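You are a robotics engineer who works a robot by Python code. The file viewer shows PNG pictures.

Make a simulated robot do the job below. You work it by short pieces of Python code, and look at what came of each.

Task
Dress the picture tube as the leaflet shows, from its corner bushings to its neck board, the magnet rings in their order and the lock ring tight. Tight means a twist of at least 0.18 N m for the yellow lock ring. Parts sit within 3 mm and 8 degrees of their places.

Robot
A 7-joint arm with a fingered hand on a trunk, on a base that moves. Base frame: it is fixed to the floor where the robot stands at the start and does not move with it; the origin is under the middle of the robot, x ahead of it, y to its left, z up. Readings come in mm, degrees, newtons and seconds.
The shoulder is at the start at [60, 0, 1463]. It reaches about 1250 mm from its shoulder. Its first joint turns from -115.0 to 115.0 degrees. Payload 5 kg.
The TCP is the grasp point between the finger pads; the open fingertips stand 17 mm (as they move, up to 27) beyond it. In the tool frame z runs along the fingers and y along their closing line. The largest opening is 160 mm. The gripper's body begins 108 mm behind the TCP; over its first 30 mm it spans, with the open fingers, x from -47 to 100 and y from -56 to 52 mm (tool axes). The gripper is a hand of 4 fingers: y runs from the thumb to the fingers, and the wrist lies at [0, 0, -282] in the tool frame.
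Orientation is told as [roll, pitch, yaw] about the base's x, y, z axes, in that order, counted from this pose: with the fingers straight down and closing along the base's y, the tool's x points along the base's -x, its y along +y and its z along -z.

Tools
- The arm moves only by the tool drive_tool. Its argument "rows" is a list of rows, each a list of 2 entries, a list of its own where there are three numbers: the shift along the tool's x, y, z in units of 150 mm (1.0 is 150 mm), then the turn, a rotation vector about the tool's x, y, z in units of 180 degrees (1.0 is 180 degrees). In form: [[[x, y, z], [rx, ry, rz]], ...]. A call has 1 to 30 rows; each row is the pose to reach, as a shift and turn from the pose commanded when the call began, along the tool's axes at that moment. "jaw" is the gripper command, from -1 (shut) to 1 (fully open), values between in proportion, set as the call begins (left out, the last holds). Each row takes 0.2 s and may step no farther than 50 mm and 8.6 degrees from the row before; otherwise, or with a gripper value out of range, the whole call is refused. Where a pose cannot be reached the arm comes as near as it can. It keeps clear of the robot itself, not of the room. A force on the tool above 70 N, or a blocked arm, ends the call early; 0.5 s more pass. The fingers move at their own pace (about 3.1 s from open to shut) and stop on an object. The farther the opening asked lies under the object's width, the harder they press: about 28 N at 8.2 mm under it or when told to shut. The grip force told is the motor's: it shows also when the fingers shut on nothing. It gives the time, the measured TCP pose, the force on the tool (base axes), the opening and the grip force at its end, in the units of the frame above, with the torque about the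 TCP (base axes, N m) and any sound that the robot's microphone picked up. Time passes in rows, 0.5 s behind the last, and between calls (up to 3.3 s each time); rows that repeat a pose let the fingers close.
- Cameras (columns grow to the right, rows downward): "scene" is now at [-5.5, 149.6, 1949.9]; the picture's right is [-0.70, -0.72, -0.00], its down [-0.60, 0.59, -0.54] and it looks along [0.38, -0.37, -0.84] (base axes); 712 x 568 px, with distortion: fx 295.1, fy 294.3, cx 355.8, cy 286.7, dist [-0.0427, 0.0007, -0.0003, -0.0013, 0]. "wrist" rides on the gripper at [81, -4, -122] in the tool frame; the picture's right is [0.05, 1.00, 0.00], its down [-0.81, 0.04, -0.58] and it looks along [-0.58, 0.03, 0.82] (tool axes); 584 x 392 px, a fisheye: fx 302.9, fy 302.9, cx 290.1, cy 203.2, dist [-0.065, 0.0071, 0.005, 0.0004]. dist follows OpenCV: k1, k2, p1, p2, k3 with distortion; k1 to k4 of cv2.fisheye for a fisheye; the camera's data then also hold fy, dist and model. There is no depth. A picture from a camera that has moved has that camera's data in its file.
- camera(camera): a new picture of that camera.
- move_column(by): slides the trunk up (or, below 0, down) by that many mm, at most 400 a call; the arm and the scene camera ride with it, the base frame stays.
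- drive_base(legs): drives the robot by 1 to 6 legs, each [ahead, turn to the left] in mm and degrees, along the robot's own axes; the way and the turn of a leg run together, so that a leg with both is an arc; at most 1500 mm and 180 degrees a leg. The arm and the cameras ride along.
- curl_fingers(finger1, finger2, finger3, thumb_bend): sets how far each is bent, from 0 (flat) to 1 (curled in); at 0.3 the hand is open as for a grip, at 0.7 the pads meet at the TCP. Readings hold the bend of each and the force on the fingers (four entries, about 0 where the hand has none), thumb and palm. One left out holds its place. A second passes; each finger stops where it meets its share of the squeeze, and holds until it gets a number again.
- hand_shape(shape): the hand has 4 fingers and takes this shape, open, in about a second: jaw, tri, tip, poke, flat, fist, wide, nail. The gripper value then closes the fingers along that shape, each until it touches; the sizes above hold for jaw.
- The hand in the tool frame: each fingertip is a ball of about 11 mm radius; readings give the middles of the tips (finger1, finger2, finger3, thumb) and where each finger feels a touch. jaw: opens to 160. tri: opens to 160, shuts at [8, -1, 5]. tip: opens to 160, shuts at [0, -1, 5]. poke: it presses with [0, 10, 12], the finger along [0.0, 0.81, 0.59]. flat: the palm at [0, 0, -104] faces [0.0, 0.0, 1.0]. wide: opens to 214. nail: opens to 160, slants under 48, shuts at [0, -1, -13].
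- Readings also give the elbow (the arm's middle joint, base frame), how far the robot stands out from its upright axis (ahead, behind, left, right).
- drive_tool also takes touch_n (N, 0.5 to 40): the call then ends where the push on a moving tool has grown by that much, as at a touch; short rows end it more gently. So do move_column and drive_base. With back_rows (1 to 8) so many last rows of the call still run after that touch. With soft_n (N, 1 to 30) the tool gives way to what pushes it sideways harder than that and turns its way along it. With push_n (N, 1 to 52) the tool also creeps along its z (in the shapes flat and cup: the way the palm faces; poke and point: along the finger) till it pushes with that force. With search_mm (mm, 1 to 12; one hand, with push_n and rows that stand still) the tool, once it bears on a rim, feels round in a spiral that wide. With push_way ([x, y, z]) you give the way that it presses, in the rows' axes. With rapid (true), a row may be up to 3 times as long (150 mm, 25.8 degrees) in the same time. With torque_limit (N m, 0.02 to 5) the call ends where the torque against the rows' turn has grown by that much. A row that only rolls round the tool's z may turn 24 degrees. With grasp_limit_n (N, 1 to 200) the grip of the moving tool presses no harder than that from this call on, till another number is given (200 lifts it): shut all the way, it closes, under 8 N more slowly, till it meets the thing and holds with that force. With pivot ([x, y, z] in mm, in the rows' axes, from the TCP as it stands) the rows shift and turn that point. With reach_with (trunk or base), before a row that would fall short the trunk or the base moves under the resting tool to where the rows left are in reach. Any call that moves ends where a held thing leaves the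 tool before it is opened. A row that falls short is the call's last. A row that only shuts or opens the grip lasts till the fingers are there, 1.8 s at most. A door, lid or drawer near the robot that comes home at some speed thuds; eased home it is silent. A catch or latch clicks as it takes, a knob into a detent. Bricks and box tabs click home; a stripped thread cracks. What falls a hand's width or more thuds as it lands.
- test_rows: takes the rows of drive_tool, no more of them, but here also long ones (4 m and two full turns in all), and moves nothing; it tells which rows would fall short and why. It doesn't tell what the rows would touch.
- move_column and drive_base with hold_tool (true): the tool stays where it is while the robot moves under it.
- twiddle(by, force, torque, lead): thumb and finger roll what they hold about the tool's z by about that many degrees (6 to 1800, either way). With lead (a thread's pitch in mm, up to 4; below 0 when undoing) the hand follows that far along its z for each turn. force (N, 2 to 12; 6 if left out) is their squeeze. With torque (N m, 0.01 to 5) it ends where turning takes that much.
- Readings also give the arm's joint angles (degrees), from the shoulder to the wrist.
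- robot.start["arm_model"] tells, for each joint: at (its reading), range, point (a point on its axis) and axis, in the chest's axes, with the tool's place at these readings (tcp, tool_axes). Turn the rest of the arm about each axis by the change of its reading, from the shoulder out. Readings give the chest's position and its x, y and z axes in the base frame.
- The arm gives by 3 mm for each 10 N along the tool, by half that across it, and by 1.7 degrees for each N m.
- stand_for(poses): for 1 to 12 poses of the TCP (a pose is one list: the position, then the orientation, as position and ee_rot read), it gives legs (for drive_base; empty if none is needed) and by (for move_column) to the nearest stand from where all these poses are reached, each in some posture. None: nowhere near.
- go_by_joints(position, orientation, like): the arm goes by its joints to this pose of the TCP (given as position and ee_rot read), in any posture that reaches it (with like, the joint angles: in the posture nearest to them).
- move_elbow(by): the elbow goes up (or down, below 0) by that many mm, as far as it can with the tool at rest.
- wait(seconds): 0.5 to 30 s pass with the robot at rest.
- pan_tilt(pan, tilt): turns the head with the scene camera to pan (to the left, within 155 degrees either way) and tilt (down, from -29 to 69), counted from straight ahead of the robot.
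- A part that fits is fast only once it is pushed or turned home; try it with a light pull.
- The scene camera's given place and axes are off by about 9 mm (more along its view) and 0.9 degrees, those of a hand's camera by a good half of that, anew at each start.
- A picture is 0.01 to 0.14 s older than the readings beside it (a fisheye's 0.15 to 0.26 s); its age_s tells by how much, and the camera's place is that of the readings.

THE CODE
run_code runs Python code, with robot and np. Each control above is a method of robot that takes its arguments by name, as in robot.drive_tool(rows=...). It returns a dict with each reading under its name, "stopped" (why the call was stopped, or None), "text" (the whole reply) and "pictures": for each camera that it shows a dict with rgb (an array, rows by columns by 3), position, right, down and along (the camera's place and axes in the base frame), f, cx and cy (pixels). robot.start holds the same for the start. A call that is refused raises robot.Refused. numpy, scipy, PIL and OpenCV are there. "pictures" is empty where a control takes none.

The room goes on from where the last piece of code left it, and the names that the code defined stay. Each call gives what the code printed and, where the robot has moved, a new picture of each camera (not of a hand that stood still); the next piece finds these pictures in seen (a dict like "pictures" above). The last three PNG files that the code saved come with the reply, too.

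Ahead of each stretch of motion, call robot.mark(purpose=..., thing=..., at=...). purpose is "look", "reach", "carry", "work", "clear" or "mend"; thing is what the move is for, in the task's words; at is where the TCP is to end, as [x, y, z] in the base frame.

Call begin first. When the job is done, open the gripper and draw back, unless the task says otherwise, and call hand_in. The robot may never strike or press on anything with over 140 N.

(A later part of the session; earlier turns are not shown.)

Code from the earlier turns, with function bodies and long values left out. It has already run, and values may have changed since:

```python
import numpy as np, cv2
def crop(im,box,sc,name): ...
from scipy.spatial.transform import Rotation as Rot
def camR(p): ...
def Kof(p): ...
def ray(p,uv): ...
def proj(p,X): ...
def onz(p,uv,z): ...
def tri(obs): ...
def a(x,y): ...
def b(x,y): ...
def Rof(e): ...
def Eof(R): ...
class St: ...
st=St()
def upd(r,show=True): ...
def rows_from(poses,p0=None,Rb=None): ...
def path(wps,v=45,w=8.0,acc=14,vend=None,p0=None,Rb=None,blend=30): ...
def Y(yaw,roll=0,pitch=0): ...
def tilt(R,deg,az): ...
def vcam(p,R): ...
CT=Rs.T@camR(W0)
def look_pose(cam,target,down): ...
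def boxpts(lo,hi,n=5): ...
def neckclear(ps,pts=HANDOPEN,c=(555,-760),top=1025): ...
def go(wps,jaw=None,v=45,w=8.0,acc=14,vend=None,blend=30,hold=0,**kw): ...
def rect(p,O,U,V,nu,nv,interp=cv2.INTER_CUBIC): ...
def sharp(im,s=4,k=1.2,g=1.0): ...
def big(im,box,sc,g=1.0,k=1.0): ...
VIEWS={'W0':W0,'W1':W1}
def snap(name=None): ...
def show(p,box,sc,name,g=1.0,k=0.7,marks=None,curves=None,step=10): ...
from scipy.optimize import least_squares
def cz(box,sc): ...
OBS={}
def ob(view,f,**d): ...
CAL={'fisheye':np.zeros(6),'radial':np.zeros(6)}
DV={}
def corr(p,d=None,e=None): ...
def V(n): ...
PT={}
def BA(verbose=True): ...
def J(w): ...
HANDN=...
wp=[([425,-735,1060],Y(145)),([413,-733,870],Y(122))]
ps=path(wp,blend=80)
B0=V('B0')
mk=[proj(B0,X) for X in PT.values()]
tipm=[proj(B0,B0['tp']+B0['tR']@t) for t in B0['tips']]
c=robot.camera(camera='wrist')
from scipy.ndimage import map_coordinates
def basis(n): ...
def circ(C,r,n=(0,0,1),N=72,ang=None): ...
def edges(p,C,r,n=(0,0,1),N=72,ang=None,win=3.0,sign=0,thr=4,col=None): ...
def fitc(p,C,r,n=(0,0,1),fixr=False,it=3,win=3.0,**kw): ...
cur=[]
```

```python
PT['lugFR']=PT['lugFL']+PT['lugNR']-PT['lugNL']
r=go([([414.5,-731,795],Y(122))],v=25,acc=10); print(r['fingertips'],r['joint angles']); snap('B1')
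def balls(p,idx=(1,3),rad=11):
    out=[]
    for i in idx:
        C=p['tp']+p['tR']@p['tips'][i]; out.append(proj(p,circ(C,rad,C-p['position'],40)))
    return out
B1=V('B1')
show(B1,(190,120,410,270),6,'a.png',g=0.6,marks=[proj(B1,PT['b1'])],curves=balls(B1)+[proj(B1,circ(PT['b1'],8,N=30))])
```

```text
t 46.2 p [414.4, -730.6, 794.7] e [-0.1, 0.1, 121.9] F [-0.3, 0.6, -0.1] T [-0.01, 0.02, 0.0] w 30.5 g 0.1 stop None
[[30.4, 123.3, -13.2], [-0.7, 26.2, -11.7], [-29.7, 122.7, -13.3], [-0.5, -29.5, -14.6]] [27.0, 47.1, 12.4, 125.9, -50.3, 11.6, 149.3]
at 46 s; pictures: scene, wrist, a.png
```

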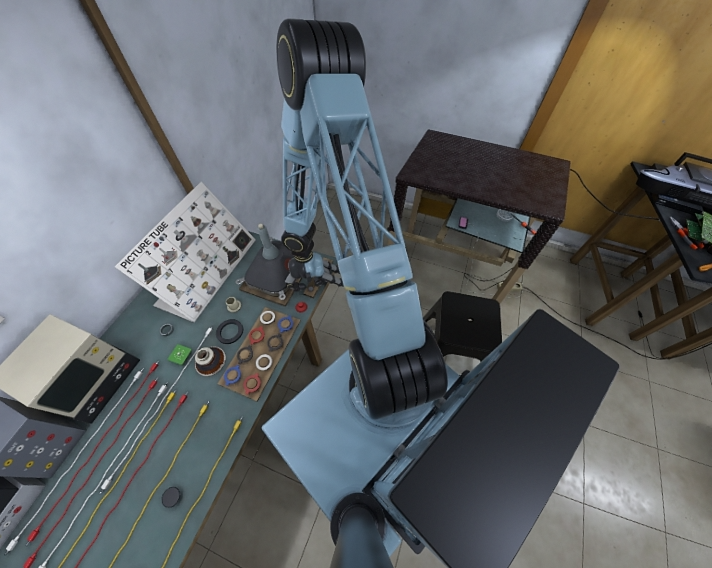

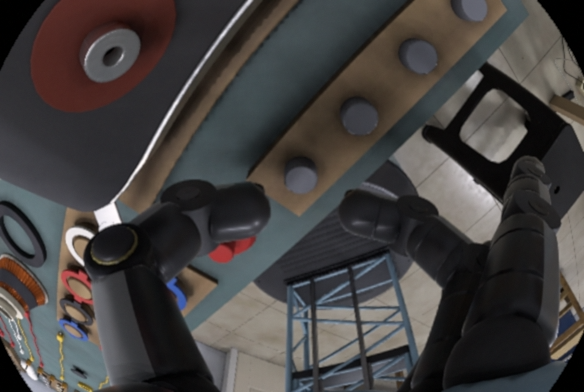

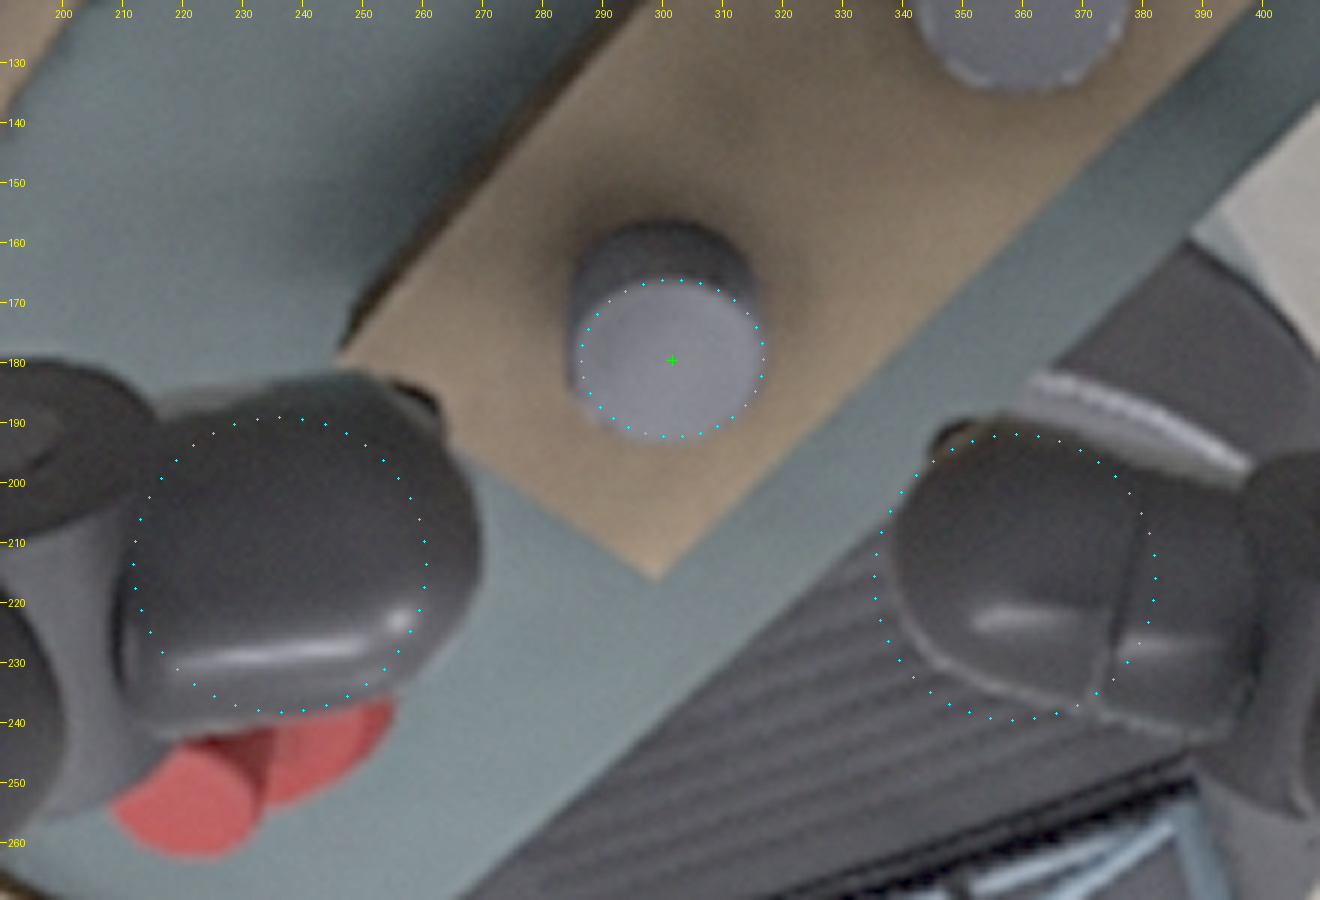

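```python
for k in('b1','b2','b3'):
    C,r_,e,E=fitc(B1,PT[k],8.2,win=2.5); print(k,C,round(r_,2),round(e,2),len(E)); OBS[k]['B1']=tuple(proj(B1,C))
OBS['lugFR'].pop('A1')
TOOLOBS=[('B1',np.array([0,26.2,-11.7]),(361.5,212.3)),('B1',np.array([0,-29.5,-14.6]),(242,209.5))]
LOOSE={'W0':(2.5,.25),'W1':(2.5,.25),'A0':(2.5,.25),'A1':(1.5,.2)}
def BA(verbose=True,sgw=(0.6,0.1)):
    names=[k for k in OBS if len(OBS[k])>=2]; vs=sorted({v for k in names for v in OBS[k]})
    X0=np.array([PT[k] if k in PT else tri([(corr(VIEWS[v]),uv) for v,uv in OBS[k].items()])[0] for k in names])
    idx={v:[i for i,k in enumerate(names) if v in OBS[k]] for v in vs}; UV={v:np.array([OBS[names[i]][v] for i in idx[v]]) for v in vs}
    def res(x,parts=False):
        c={'fisheye':x[:6],'radial':x[6:12]}; E=x[12:12+6*len(vs)].reshape(-1,6); X=x[12+6*len(vs):].reshape(-1,3); o=[];pr={}
        for j,v in enumerate(vs):
            p=VIEWS[v]; e=(proj(corr(p,c[p['model']],E[j]),X[idx[v]]).reshape(-1,2)-UV[v]); pr[v]=e; o.append(e.ravel()/0.35)
            sg=(2.5,.2) if p['model']=='radial' else LOOSE.get(v,sgw)
            o.append(E[j]/np.repeat(sg,3))
        for v,t,uv in TOOLOBS:
            p=VIEWS[v]; o.append((proj(corr(mount(p),x[:6]),p['tp']+p['tR']@t)-uv)/1.5)
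        o+= [x[:6]/[3,3,4,.5,.5,.5],x[6:12]/[6,6,9,.9,.9,.9]]
        return pr if parts else np.concatenate(o)
    x0=np.r_[CAL['fisheye'],CAL['radial'],np.concatenate([DV.get(v,np.zeros(6)) for v in vs]),X0.ravel()]
    sol=least_squares(res,x0,loss='soft_l1',f_scale=2); x=sol.x
    CAL['fisheye']=x[:6];CAL['radial']=x[6:12]
    for j,v in enumerate(vs): DV[v]=x[12+6*j:18+6*j]
    for k,X in zip(names,x[12+6*len(vs):].reshape(-1,3)): PT[k]=X
    sd=np.sqrt(np.diag(np.linalg.inv(sol.jac.T@sol.jac)))
    if verbose:
        print('wrist',x[:6].round(2).tolist(),'sd',sd[:6].round(2).tolist());print('scene',x[6:12].round(2).tolist())
        for v,e in res(x,True).items(): print(v,'rms',np.sqrt((e**2).mean()).round(2),DV[v].round(2).tolist(),[(names[idx[v][i]],e[i].round(1).tolist()) for i in range(len(e)) if np.hypot(*e[i])>1.2])
L=[(p['tR'].T@(p['position']-p['tp']),Rot.from_matrix(p['tR'].T@camR(p))) for p in VIEWS.values() if 'tp' in p]
for k,p in VIEWS.items():
    if 'tp' in p: print(k,p['tR'].T@(p['position']-p['tp']),np.degrees(Rot.from_matrix(CT.T@p['tR'].T@camR(p)).as_rotvec()).round(2).tolist())
CPm=np.mean([l[0] for l in L],0); CTm=Rot.concatenate([l[1] for l in L]).mean().as_matrix()
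def mount(p):
    q=dict(p); q['position']=p['tp']+p['tR']@CPm; q['right'],q['down'],q['along']=(p['tR']@CTm).T; return q
BA()
for k in('b1','b2','b3','b4','lugNL','lugFL','lugNR','anode','neck'): print(k,PT[k])
```

```text
b1 [ 414.8 -730.4  778.2] 8.19 0.1 72
b2 [ 410.9 -775.1  777.6] 8.67 0.15 72
b3 [ 407.8 -820.2  777.7] 8.36 0.07 72
W0 [  81.2   -4.3 -120.2] [0.0, -0.0, 0.0]
W1 [  79.3   -2.6 -119.8] [0.06, 0.12, 0.15]
A0 [  81.4   -4.7 -120.4] [0.14, 0.14, 0.07]
A1 [  80.5   -3.5 -119.6] [0.12, 0.17, 0.27]
B0 [  79.4   -3.1 -119.2] [0.02, 0.19, 0.03]
B1 [  80.5   -3.5 -120.6] [-0.04, 0.1, -0.05]
wrist [-5.89, 1.27, -3.51, 0.31, -0.79, -0.4] sd [0.78, 0.64, 1.86, 0.18, 0.2, 0.24]
scene [-2.68, 2.1, -7.41, 0.69, -0.15, -0.79]
A0 rms 0.15 [-0.55, -1.91, -0.43, 0.22, -0.31, 0.41] []
A1 rms 0.05 [0.04, 0.18, -0.05, -0.02, 0.1, -0.09] []
B0 rms 0.16 [-0.19, 0.02, 0.14, -0.02, -0.01, -0.09] []
B1 rms 0.09 [0.35, -0.01, -0.14, 0.01, 0.02, 0.03] []
S0 rms 0.13 [0.61, 0.61, 0.34, -0.07, 0.04, 0.03] []
S2 rms 0.21 [-1.08, -0.24, -0.88, 0.1, -0.05, -0.07] []
W0 rms 0.22 [0.65, 0.54, 0.37, 0.03, 0.06, 0.09] []
b1 [ 416.1 -730.   781.7]
b2 [ 412.5 -774.9  781.2]
b3 [ 409.3 -820.1  781. ]
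b4 [ 406.1 -864.7  781.4]
lugNL [ 491.2 -652.9  810.6]
lugFL [ 671.5 -666.5  812.2]
lugNR [ 474.9 -877.   809.9]
anode [ 500.  -766.7  854.9]
neck [ 573.9 -772.5 1019.4]
at 46 s; pictures: none, as the robot has not moved
```

```python
def lin(d,n,rv=None):
    "n rows along base-frame shift d"
    d=st.R.T@np.array(d,float); rv=np.zeros(3) if rv is None else st.R.T@np.array(rv,float)
    return [[list(map(float,d*(i+1)/n/150)),list(map(float,rv*(i+1)/n/180))] for i in range(n)]
def rel(ds):
    return [[list(map(float,st.R.T@np.array(d,float)/150)),[0.,0.,0.]] for d in ds]
dx,dy=PT['b1'][:2]-st.p[:2]
r=upd(robot.drive_tool(rows=rel([[dx,dy,-z] for z in (5,10,14,18,21,23,25,27,29,31,33)]),touch_n=2.5)); print(r['fingertips'],r['finger forces']); snap('B2')
B2=V('B2'); show(B2,(190,140,410,270),6,'a.png',g=0.6,marks=[proj(B2,PT['b1'])],curves=balls(B2)+[proj(B2,circ(PT['b1'],8,N=30))])
```

```text
t 48.5 p [416.1, -729.2, 770.8] e [-0.1, 0.2, 122.1] F [-0.4, 0.9, 1.8] T [-0.01, 0.04, 0.02] w 30.9 g 0.0 stop stopped in row 9: the force on the tool changed by as much as was asked; the commanded pose now lies on the row's line, as far along as the tool got
[[30.4, 123.3, -13.2], [-0.7, 26.2, -11.7], [-29.7, 122.7, -13.3], [-0.5, -29.5, -14.6]] [0.1, 1.3, 0.1, 0.1, 0.0, 0.0]
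at 49 s; pictures: scene, wrist, a.png
```

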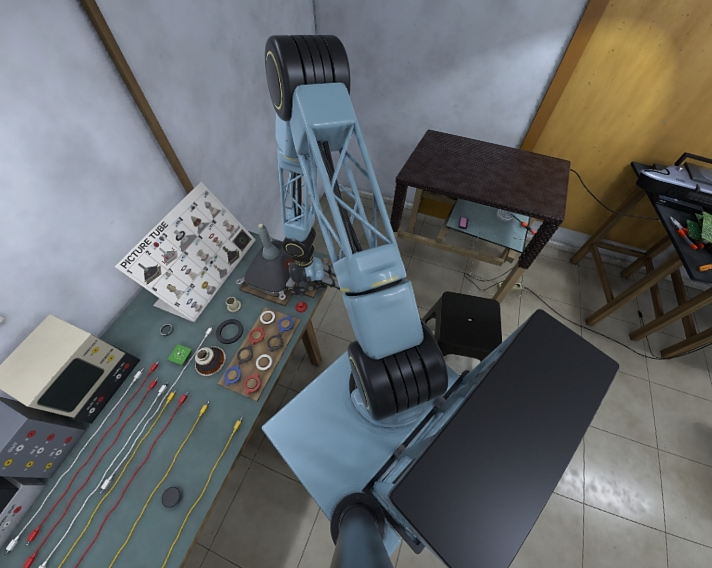

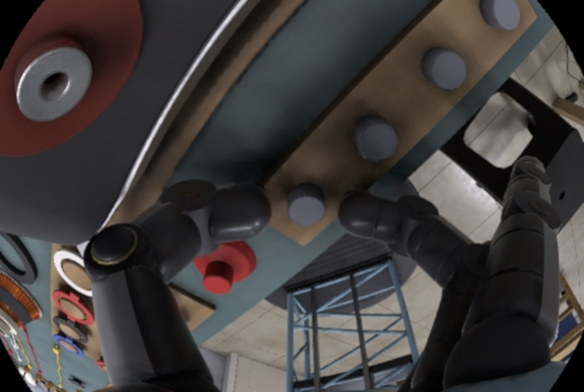

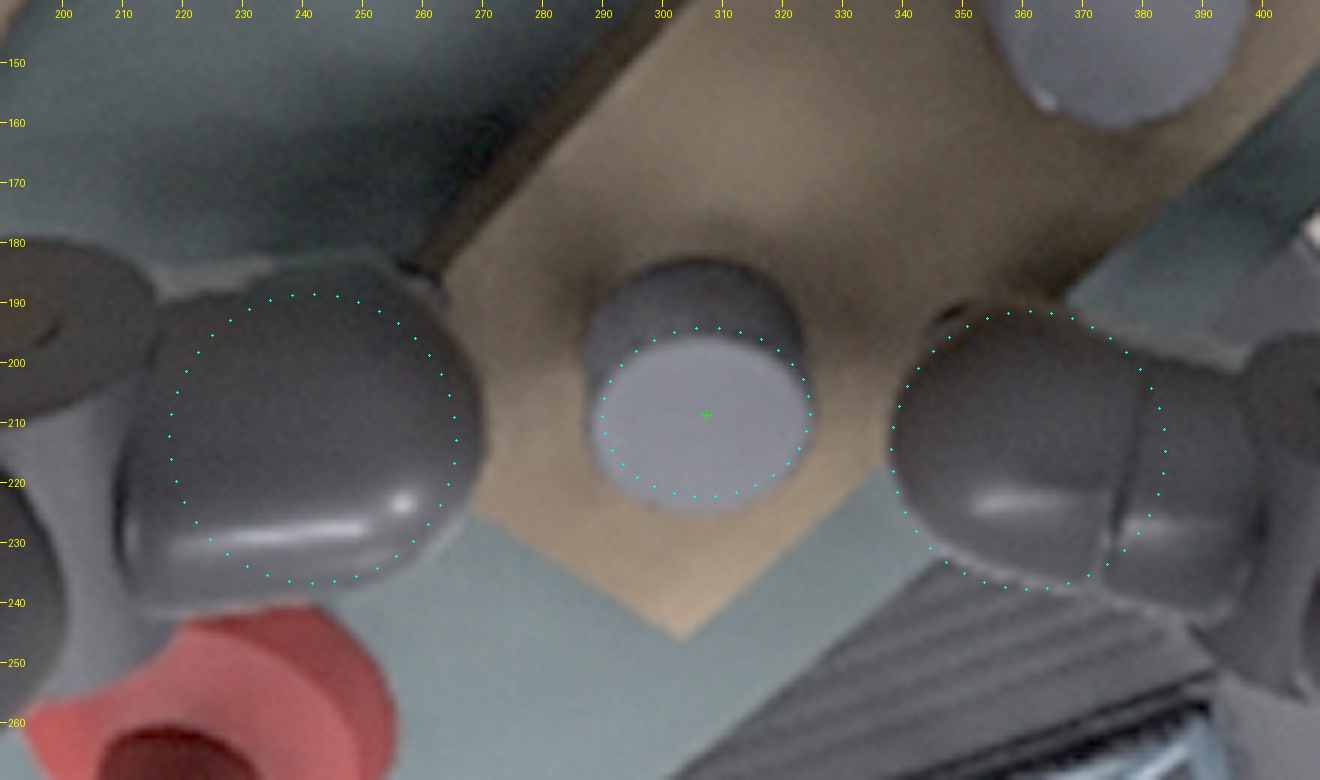

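```python
Z=[[0.,0.,0.],[0.,0.,0.]]
r=upd(robot.drive_tool(rows=[Z]*3,jaw=-1,grasp_limit_n=8,push_n=2)); print(r['fingertips'],r['finger forces']); print(r['text']); snap('B3')
B3=V('B3'); show(B3,(220,150,390,260),7,'a.png',g=0.6,marks=[proj(B3,PT['b1'])],curves=balls(B3)+[proj(B3,circ(PT['b1'],8,N=30))])
```

```text
t 50.0 p [416.3, -728.9, 771.0] e [-0.1, 0.2, 122.1] F [0.3, 0.1, 2.1] T [0.01, -0.05, -0.01] w 21.8 g 2.8 stop None
[[29.7, 121.7, -11.9], [-0.1, 24.2, -12.7], [-30.6, 122.3, -12.3], [0.3, -17.6, -14.0]] [0.0, 0.1, 0.1, 0.0, 1.8, 0.0]
time_s: 50.0
position: [416.3, -728.9, 771.0]
ee_rot: [-0.1, 0.2, 122.1]
ft_force: [0.3, 0.1, 2.1]
mean force: [0.56, 0.52, 1.49]
torque: [0.01, -0.05, -0.01]
grip_width: 21.8
grip_force: 2.8
shape: nail
bend: [0.03, 0.68, 0.03, 0.59]
finger forces: [0.0, 0.1, 0.1, 0.0, 1.8, 0.0]
fingertips: [[29.7, 121.7, -11.9], [-0.1, 24.2, -12.7], [-30.6, 122.3, -12.3], [0.3, -17.6, -14.0]]
touch: [-, -, -, [0.4, -14.7, -5.0]]
joint angles: [23.8, 49.8, 9.0, 124.7, -50.3, 8.8, 150.1]
elbow: [314.1, -700.1, 1501.8]
joints allow a turn about the tool's z of: [140.0, -340.0]
trunk travel left (down, up): [-568.0, 422.0]
robot x, y, heading: [18.7, -341.5, -30.0]
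stands out: [641.0, 310.0, 350.0, 350.0]
chest position: [16.2, -343.9, 1214.1]
chest axes: [[0.8666, -0.4989, -0.0001], [0.4989, 0.8666, 0.0], [0.0001, 0.0, 1.0]]
head pan, tilt: [-44.3, 57.6]
at 50 s; pictures: scene, wrist, a.png
```

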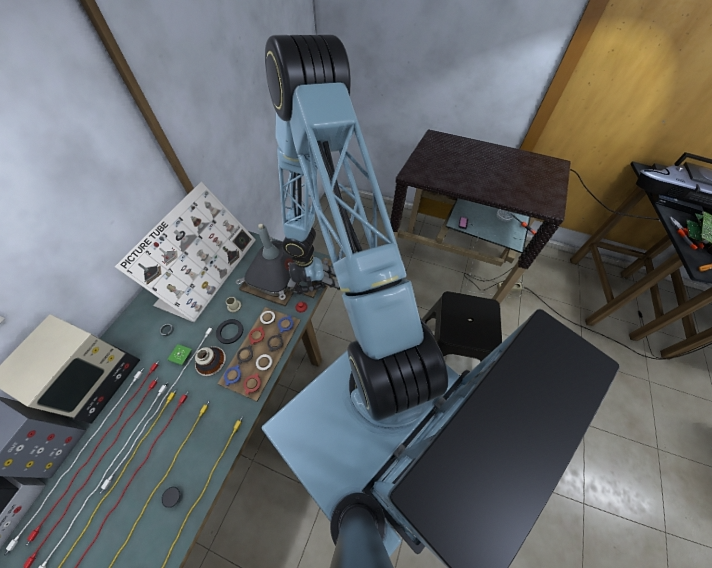

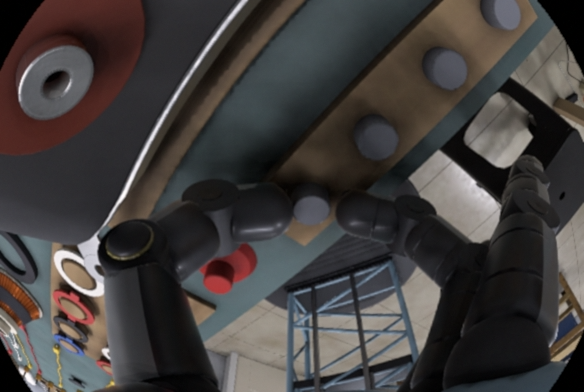

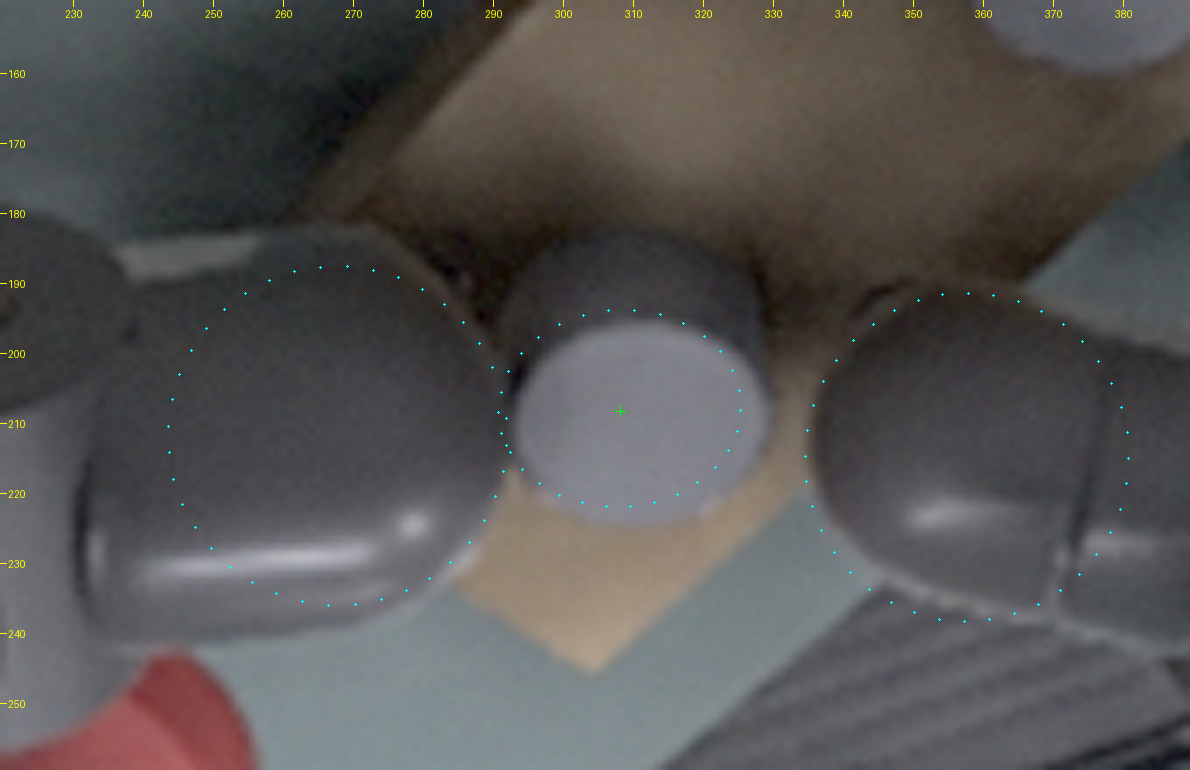

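```python
r=upd(robot.drive_tool(rows=rel([[0,0,1.0]]*4))); print(r['fingertips'],r['finger forces'],r.get('touch')); snap('B3')
B3=V('B3'); show(B3,(220,150,390,260),7,'a.png',g=0.6,marks=[proj(B3,PT['b1'])],curves=balls(B3)+[proj(B3,circ(PT['b1'],8,N=30))])
```

```text
t 51.3 p [416.4, -730.6, 771.4] e [-0.1, 0.2, 122.1] F [0.2, 0.4, 0.1] T [0.01, 0.0, -0.02] w 15.8 g 8.1 stop None
[[29.7, 105.5, 0.0], [0.4, 20.6, -12.3], [-30.4, 104.8, 0.6], [0.2, -15.6, -15.8]] [0.0, 5.0, 0.1, 0.0, 4.9, 0.0] [None, [-0.4, 12.1, -11.6], None, [-0.2, -6.0, -11.7]]
at 51 s; pictures: scene, wrist, a.png
```

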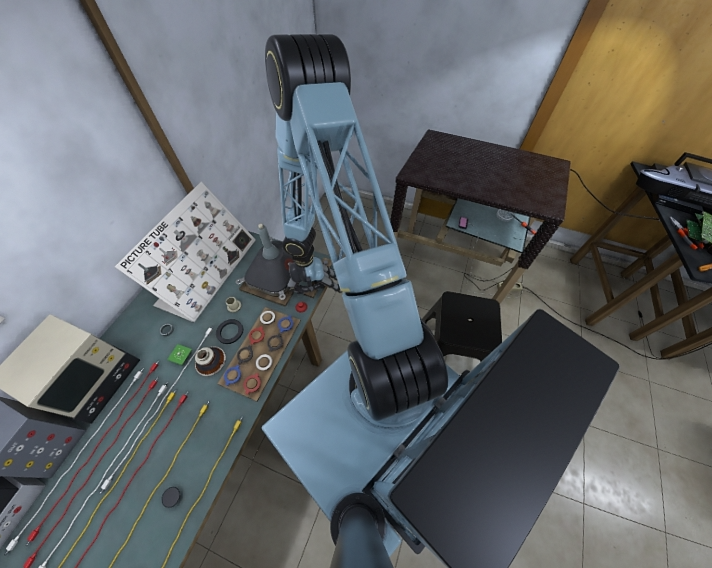

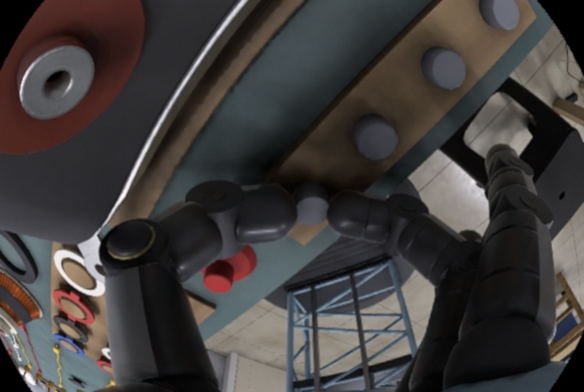

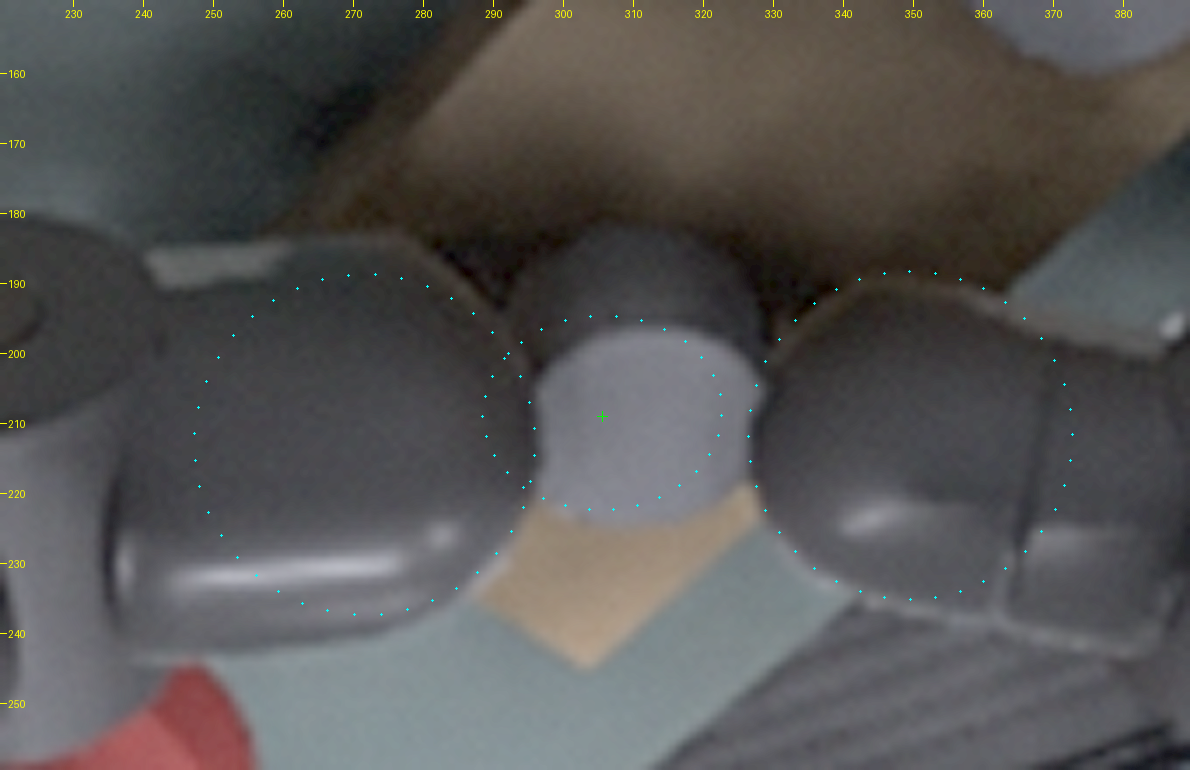

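```python
robot.mark(purpose='carry',thing='corner bushing',at=[491,-653,812])
r=upd(robot.drive_tool(rows=rel([[0,0,z] for z in (4,10,18,28,40,50)]))); print(r['fingertips'],r['finger forces'],r.get('touch')); snap('B4')
B4=V('B4'); show(B4,(220,110,390,260),7,'a.png',g=0.6,marks=[proj(B4,PT['b1'])],curves=balls(B4))
```

```text
t 53.0 p [415.8, -728.9, 823.1] e [-0.1, 0.3, 122.0] F [-0.3, 0.3, -0.3] T [-0.03, 0.0, 0.04] w 15.5 g 7.9 stop None
[[29.6, 98.8, 3.7], [0.4, 20.6, -12.3], [-30.5, 99.4, 3.4], [0.2, -15.6, -15.8]] [0.0, 5.6, 0.0, 0.0, 5.6, 0.0] [None, [0.0, 11.9, -11.2], None, [0.0, -6.1, -12.2]]
at 53 s; pictures: scene, wrist, a.png
```

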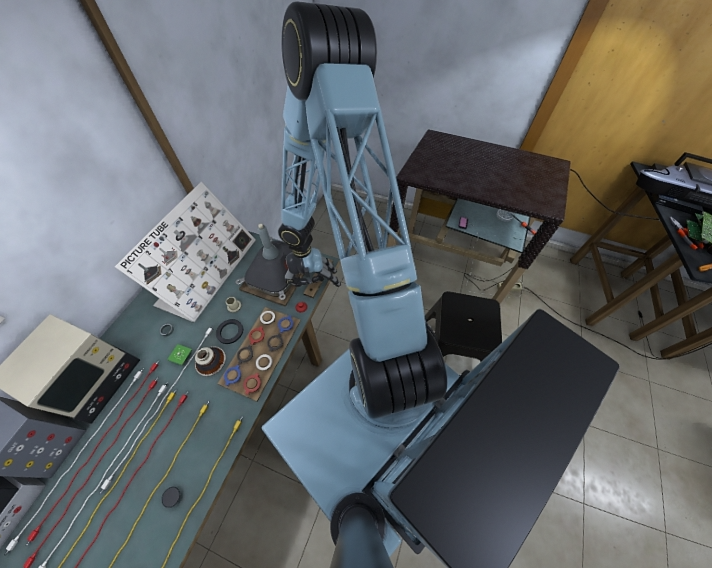

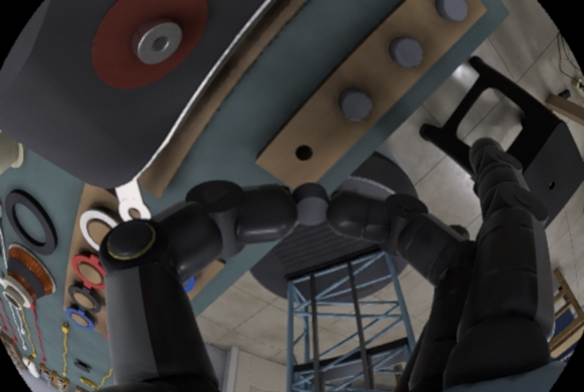

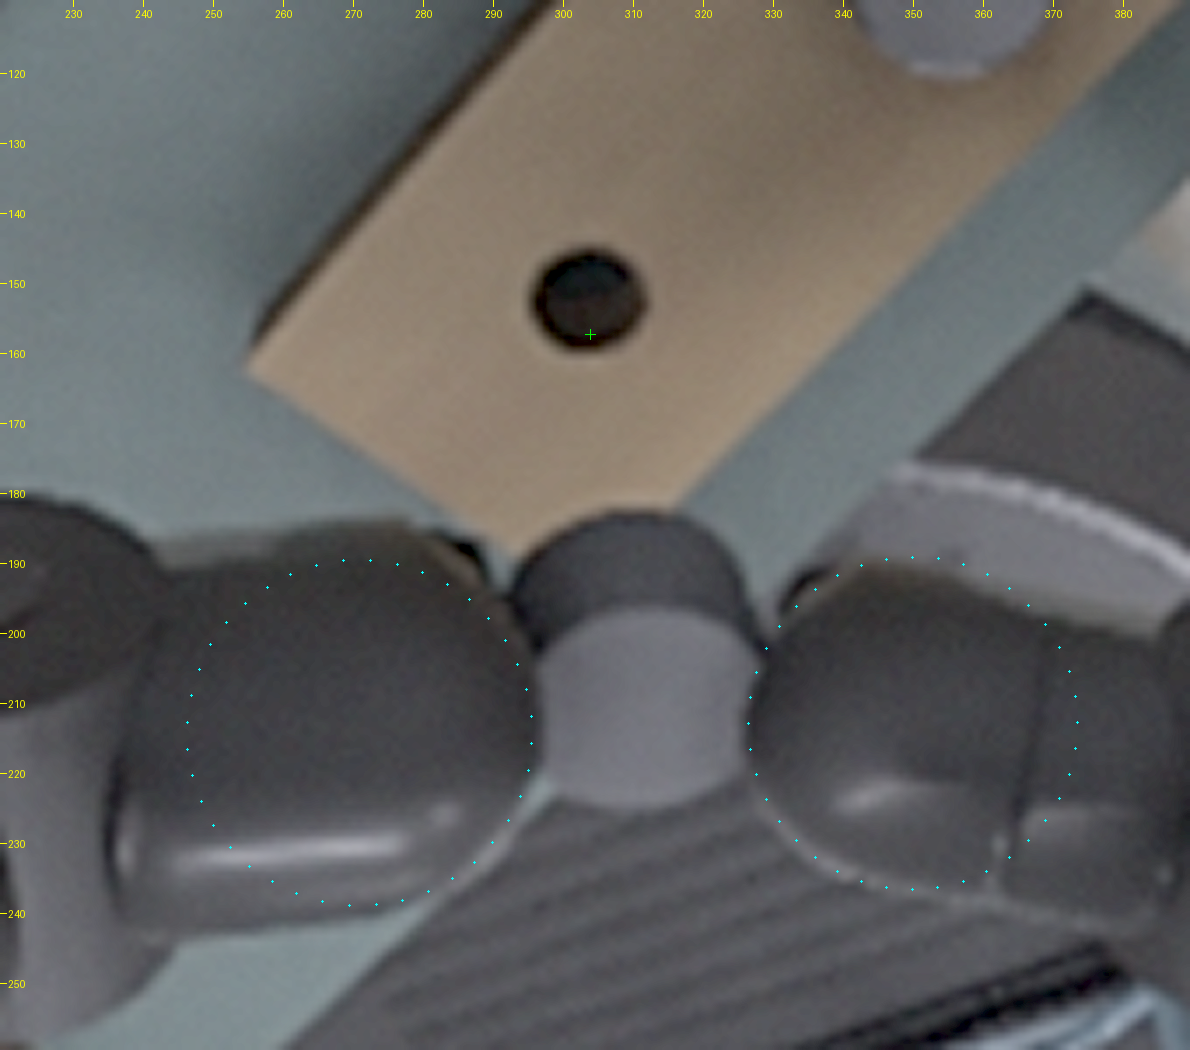

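```python
def TC(p):
    q=dict(p); q['tp']=np.zeros(3); q['tR']=np.eye(3); return corr(mount(q))
T=TC(VIEWS['B4'])
top=fitc(T,onz(T,(311,210.5),-11.5),8.3,sign=-1,win=2,thr=2,ang=None); print('top',top[:3])
r=go([([425,-722,850],Y(127)),([491,-653,842],Y(145))],v=25,acc=10,blend=25); print(r['fingertips'],r['finger forces']); snap('B5')
T=TC(VIEWS['B5']); Xl=st.R.T@(PT['lugNL']-st.p); print(Xl)
lug=fitc(T,Xl,12,sign=-1); print(lug[:3])
top=fitc(T,onz(T,(311,210.5),-11.5),8.3,sign=-1,win=2,thr=2); print('top',top[:3])
show(T,(240,110,380,240),8,'a.png',g=0.7,curves=[lug[3],top[3]])
```

```text
top (array([ -1. ,   2.8, -11.5]), np.float64(8.074585956314365), np.float64(0.09353786935894881))
t 54.8 p [490.8, -654.1, 839.7] e [0.1, -0.3, 144.8] F [-0.1, 0.3, -0.4] T [0.02, 0.02, 0.0] w 15.5 g 8.1 stop None
[[29.6, 98.8, 3.7], [0.4, 20.6, -12.3], [-30.5, 99.4, 3.4], [0.2, -15.6, -15.8]] [0.2, 5.6, 0.0, 0.0, 5.6, 0.0]
[-0.2 -1.3 29.1]
(array([-0.1, -0.6, 29.1]), np.float64(11.761323062825845), np.float64(0.07127294077727875))
top (array([ -1.2,   3. , -11.5]), np.float64(8.318340451672304), np.float64(0.12059557586854197))
at 55 s; pictures: scene, wrist, a.png
```

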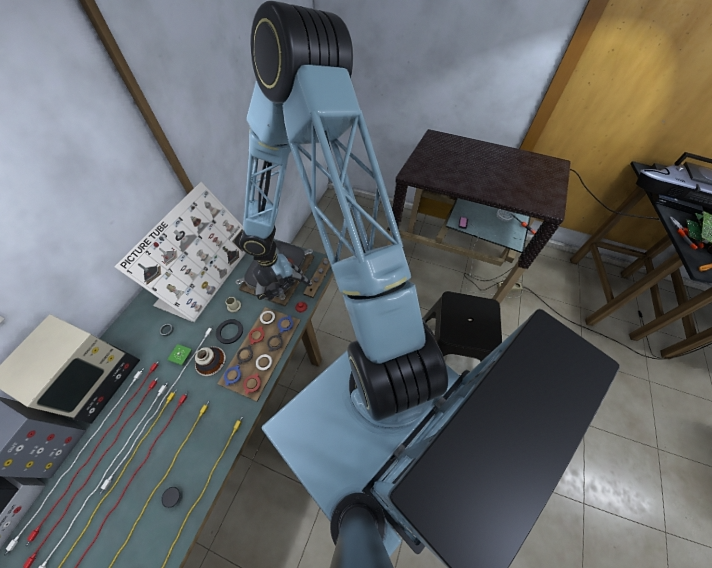

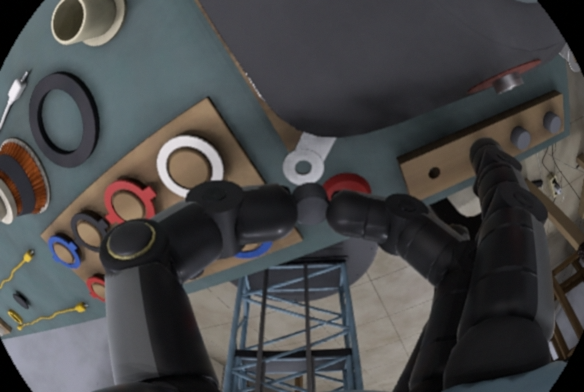

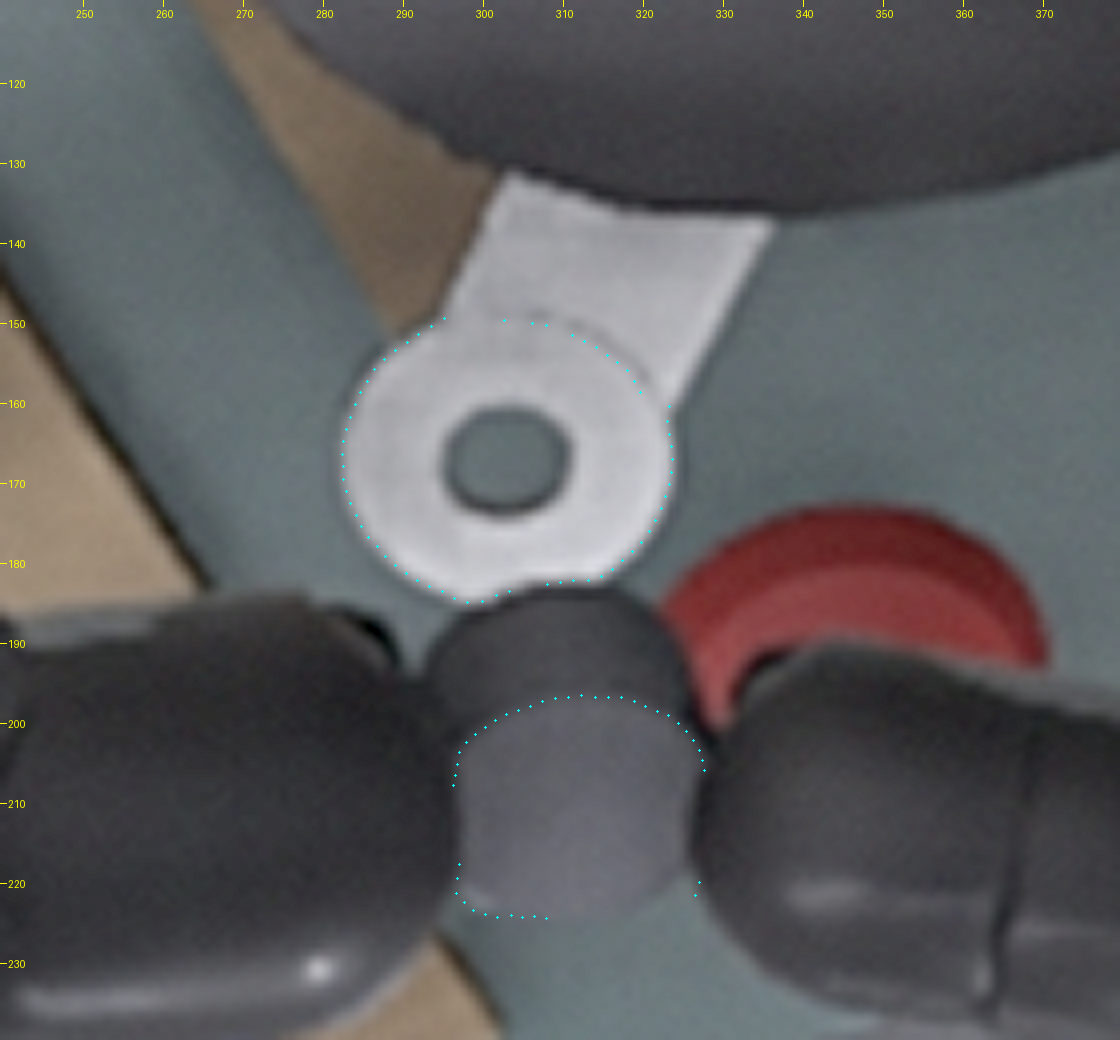

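```python
FEAT={'lugNL':(11.7,dict(sign=-1)),'lugFL':(11.7,dict(sign=-1)),'lugNR':(11.7,dict(sign=-1)),'lugFR':(11.7,dict(sign=-1)),'w1':(26.2,dict(sign=-1)),'w2':(26.2,dict(sign=-1)),
      'b2':(8.2,dict(col=[0,0,-1])),'b3':(8.2,dict(col=[0,0,-1])),'b4':(8.2,dict(col=[0,0,-1])),'h1':(5,dict(sign=1)),
      'bl1':(25,dict(col=[1,0,-1])),'bl2':(25,dict(col=[1,0,-1])),'r1':(25,dict(col=[-1,1,0])),'r2':(25,dict(col=[-1,1,0])),'rubber':(28,dict(sign=-1)),'holder':(14,dict(sign=1))}
PT['h1']=PT['b1']-[0,0,11.5]
def auto(vn,keys=None,quiet=False,add=True):
    p=V(vn); cur=[]
    for k in keys or FEAT:
        r0,kw=FEAT[k]; uv=proj(p,PT[k])
        if not(8<uv[0]<576 and 8<uv[1]<384) or np.hypot(uv[0]-290,uv[1]-203)>300: continue
        try: C,r_,e,E=fitc(p,PT[k],r0,**kw)
        except Exception as ex: continue
        mmpx=np.linalg.norm(PT[k]-p['position'])/303
        q=proj(p,circ(C,r_,N=720)); dd=np.array([np.min(np.linalg.norm(q-x,axis=1)) for x in E]); good=(dd<.4).sum()
        ok=good>=40 and abs(r_-r0)<0.06*r0+.4 and np.linalg.norm(C-PT[k])<5
        if not quiet: print(vn,k,C,round(r_,2),good,ok)
        if ok and add: OBS.setdefault(k,{})[vn]=tuple(proj(p,C))
        cur.append(E)
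    return cur
for vn in('B2','B4','B5'): cur=auto(vn)
auto('A1',['w2','bl1','bl2','r1','r2'])
BA()
B5=V('B5'); 
def intool(vn,X):
    "point in the tool frame, through the view's adjusted camera"
    p=V(vn); T=TC(p); return T['position']+camR(T)@camR(p).T@(np.array(X)-p['position'])
print(PT['lugNL'],intool('B5',PT['lugNL']),'h1 in B4',intool('B4',PT['h1']),PT['h1'],PT['b1'])
T=TC(B5)
for vn in('B4','B5'):
    T=TC(VIEWS[vn]); bt=fitc(T,[-1,2.5,0.3],8.2,fixr=True,sign=1,ang=(-55,55),N=30); print(vn,'bottom',bt[:3])
print(basis((0,0,1)))
```

```text
B2 lugNL [ 491.8 -649.1  810.6] 12.27 6 False
B2 w1 [ 520.3 -573.   779.2] 26.56 49 True
B2 w2 [ 381.6 -421.6  778.4] 105.7 5 False
B2 b2 [ 412.4 -774.2  781.2] 8.76 33 False
B2 b3 [ 408.7 -819.9  781. ] 8.53 55 True
B2 b4 [ 405.3 -865.1  781.4] 8.38 45 True
B2 bl2 [ 536.1 -358.4  778.1] 22.43 24 False
B2 r1 [ 526.2 -494.8  777.5] 28.2 29 False
B2 r2 [ 448.9 -338.1  777.4] 42.42 21 False
B2 rubber [ 628.6 -490.9  763.2] 30.18 28 False
B4 lugNL [ 491.2 -650.1  810.6] 12.27 26 False
B4 w1 [ 519.9 -570.9  779.2] 27.26 42 True
B4 w2 [ 832.4 -299.2  778.4] 416.81 2 False
B4 b2 [ 410.9 -774.3  781.2] 8.8 48 True
B4 b3 [ 407.7 -820.   781. ] 8.67 61 True
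B4 h1 [ 414.8 -728.3  770.2] 5.38 72 True
B4 bl1 [ 454.7 -563.4  777.2] 33.18 12 False
B4 bl2 [ 536.9 -349.4  778.1] 24.39 27 False
B4 r1 [ 525.7 -492.9  777.5] 28.15 28 False
B4 rubber [ 629.3 -489.3  763.2] 33.3 35 False
B5 lugNL [ 491.  -654.6  810.6] 11.8 45 True
B5 w1 [ 520.  -576.3  779.2] 26.28 55 True
B5 w2 [ 431.8 -410.   778.4] 46.98 5 False
B5 b2 [ 413.  -775.9  781.2] 11.27 8 False
B5 b3 [ 408.7 -821.8  781. ] 8.24 67 True
B5 b4 [ 405.9 -866.2  781.4] 8.2 68 True
B5 h1 [ 415.1 -732.2  770.2] 5.17 72 True
B5 bl1 [ 451.8 -569.7  777.2] 30.13 19 False
B5 bl2 [ 536.5 -351.6  778.1] 26.42 40 True
B5 r1 [ 525.1 -500.5  777.5] 26.66 34 False
B5 r2 [ 461.1 -344.7  777.4] 29.39 24 False
B5 rubber [ 629.7 -489.4  763.2] 28.55 32 False
B5 holder [ 664.7 -588.1  803.4] 14.68 57 True
A1 w2 [ 458.3 -421.4  778.4] 26.43 57 True
A1 bl1 [ 447.6 -569.3  777.2] 26.41 61 True
A1 bl2 [ 535.4 -353.1  778.1] 26.65 52 True
A1 r1 [ 524.6 -500.5  777.5] 26.38 60 True
A1 r2 [ 462.8 -347.5  777.4] 27.17 41 False
wrist [-5.94, 1.35, -3.15, 0.34, -0.82, -0.24] sd [0.73, 0.61, 1.75, 0.15, 0.17, 0.21]
scene [-4.15, 0.45, -6.03, 0.65, -0.09, -0.6]
A0 rms 0.16 [1.2, -1.41, -0.56, 0.21, -0.46, 0.36] []
A1 rms 0.07 [0.1, 0.36, 0.47, -0.04, 0.14, -0.04] []
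B0 rms 0.2 [0.06, 0.24, -0.31, -0.05, -0.07, -0.09] []
B1 rms 0.11 [0.56, 0.26, -0.4, -0.0, 0.03, 0.04] []
B2 rms 0.09 [0.22, -0.2, -0.25, -0.0, 0.0, -0.02] []
B4 rms 0.1 [-0.36, -1.22, 0.65, 0.09, 0.0, 0.02] []
B5 rms 0.14 [-0.71, 0.52, 0.3, -0.03, 0.03, -0.02] []
S0 rms 0.15 [0.58, 0.2, 0.62, -0.03, 0.04, 0.04] []
S2 rms 0.2 [-1.29, -0.12, -1.08, 0.06, -0.04, -0.07] []
W0 rms 0.22 [0.81, 1.71, 0.8, -0.01, 0.08, 0.13] []
[ 491.3 -653.8  811.7] [ 0.1 -0.8 28.5] h1 in B4 [ 0.4  0.1 47.9] [ 416.9 -730.4  773.3] [ 416.1 -730.2  782.6]
B4 bottom (array([-0.7,  2.1,  0.3]), 8.2, np.float64(0.04902739646815135))
B5 bottom (array([-0.6,  2. ,  0.3]), 8.2, np.float64(0.0951315328177893))
(array([1., 0., 0.]), array([0., 1., 0.]), array([0., 0., 1.]))
at 55 s; pictures: none, as the robot has not moved
```

```python
def tl(ds): return [[list(map(float,np.array(d,float)/150)),[0.,0.,0.]] for d in ds]
z0=st.p[2]
r=upd(robot.drive_tool(rows=tl([[.9,-2.5,z] for z in (5,10,14,17,19,21,23,25,27,29,31,33)]),touch_n=2.5)); print(z0-st.p[2],r['fingertips'],r['finger forces'],r.get('touch')); snap('B6')
show(V('B6'),(240,140,380,250),8,'a.png',g=0.7)
```

```text
t 57.1 p [494.8, -653.2, 815.9] e [0.0, -0.3, 144.8] F [0.8, 1.0, 0.8] T [-0.01, -0.01, -0.02] w 15.6 g 8.3 stop stopped in row 9: the force on the tool changed by as much as was asked; the commanded pose now lies on the row's line, as far along as the tool got
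23.800000000000068 [[29.6, 98.8, 3.7], [0.4, 20.6, -12.3], [-30.5, 99.4, 3.4], [0.2, -15.6, -15.8]] [0.0, 6.9, 0.1, 0.1, 6.9, 0.1] [None, [0.4, 11.7, -10.9], None, [-0.1, -5.9, -11.7]]
at 57 s; pictures: scene, wrist, a.png
```

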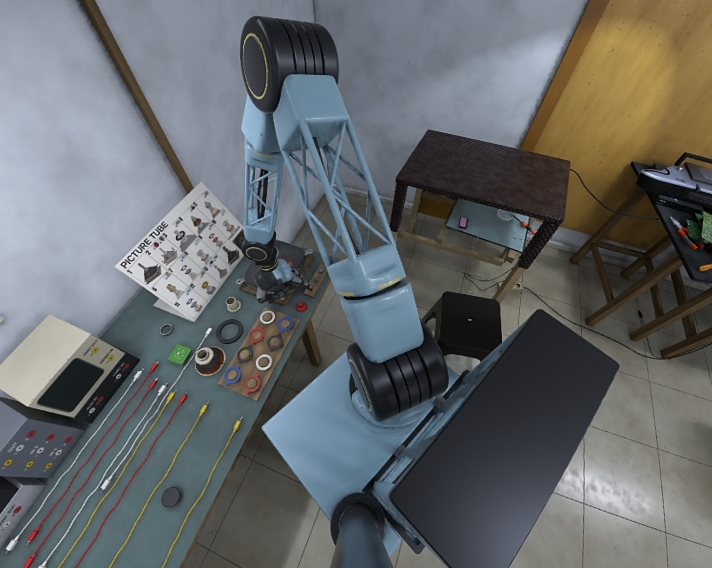

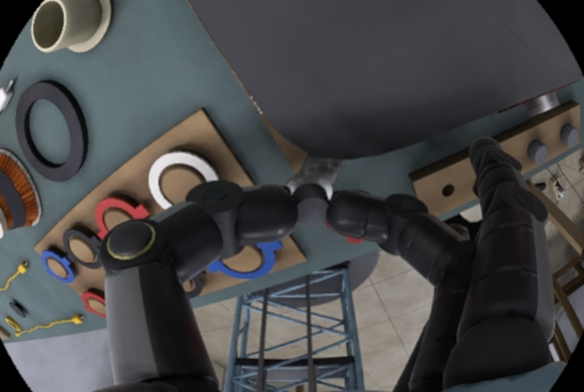

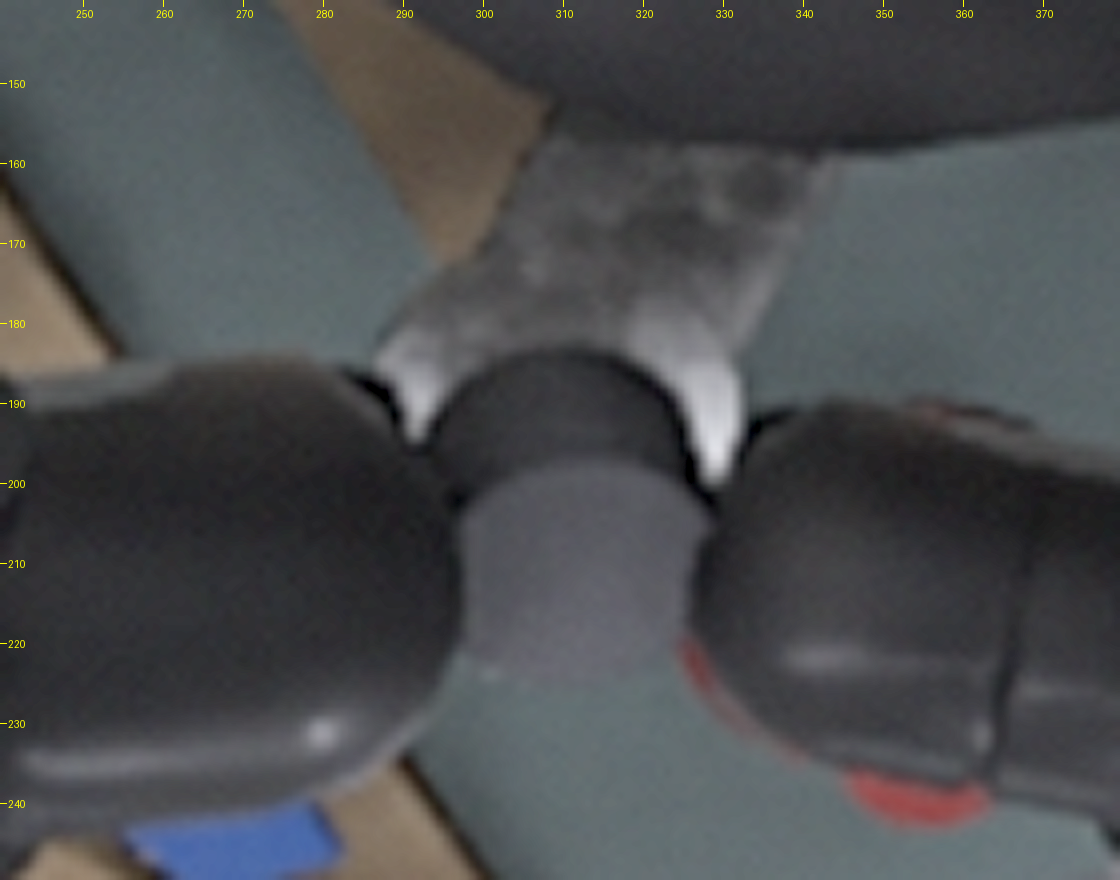

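```python
for k in('bl1','bl2','r1','r2'): FEAT[k]=(26.4,FEAT[k][1])
FEAT['h1']=(5.1,dict(sign=1)); FEAT['holder']=(14.5,dict(sign=1))
auto('B6',['w1','b3','b4','h1','holder','bl2','r1']); BA(False)
X=intool('B6',PT['lugNL']); print(X)
T=TC(VIEWS['B6']); bt=fitc(T,[-1,2.5,0.3],8.2,fixr=True,sign=1,ang=(-55,55),N=30); print(bt[:3])
show(T,(270,160,350,235),14,'a.png',g=0.7,curves=[proj(T,circ(X,11.7)),proj(T,circ(X,4.7,N=30)),bt[3]])
```

```text
B6 w1 [ 521.1 -576.2  780.3] 26.19 43 True
B6 b3 [ 408.9 -820.6  782.2] 8.24 70 True
B6 b4 [ 405.6 -865.3  782.3] 8.15 66 True
B6 h1 [ 417.6 -730.4  773.3] 5.14 72 True
B6 bl2 [ 538.5 -357.2  780.3] 25.92 38 False
B6 r1 [ 525.7 -501.3  779. ] 27.06 29 False
[-1.6  2.3  6. ]
(array([-1. ,  2.1,  0.3]), 8.2, np.float64(0.05861207468844398))
at 57 s; pictures: a.png
```

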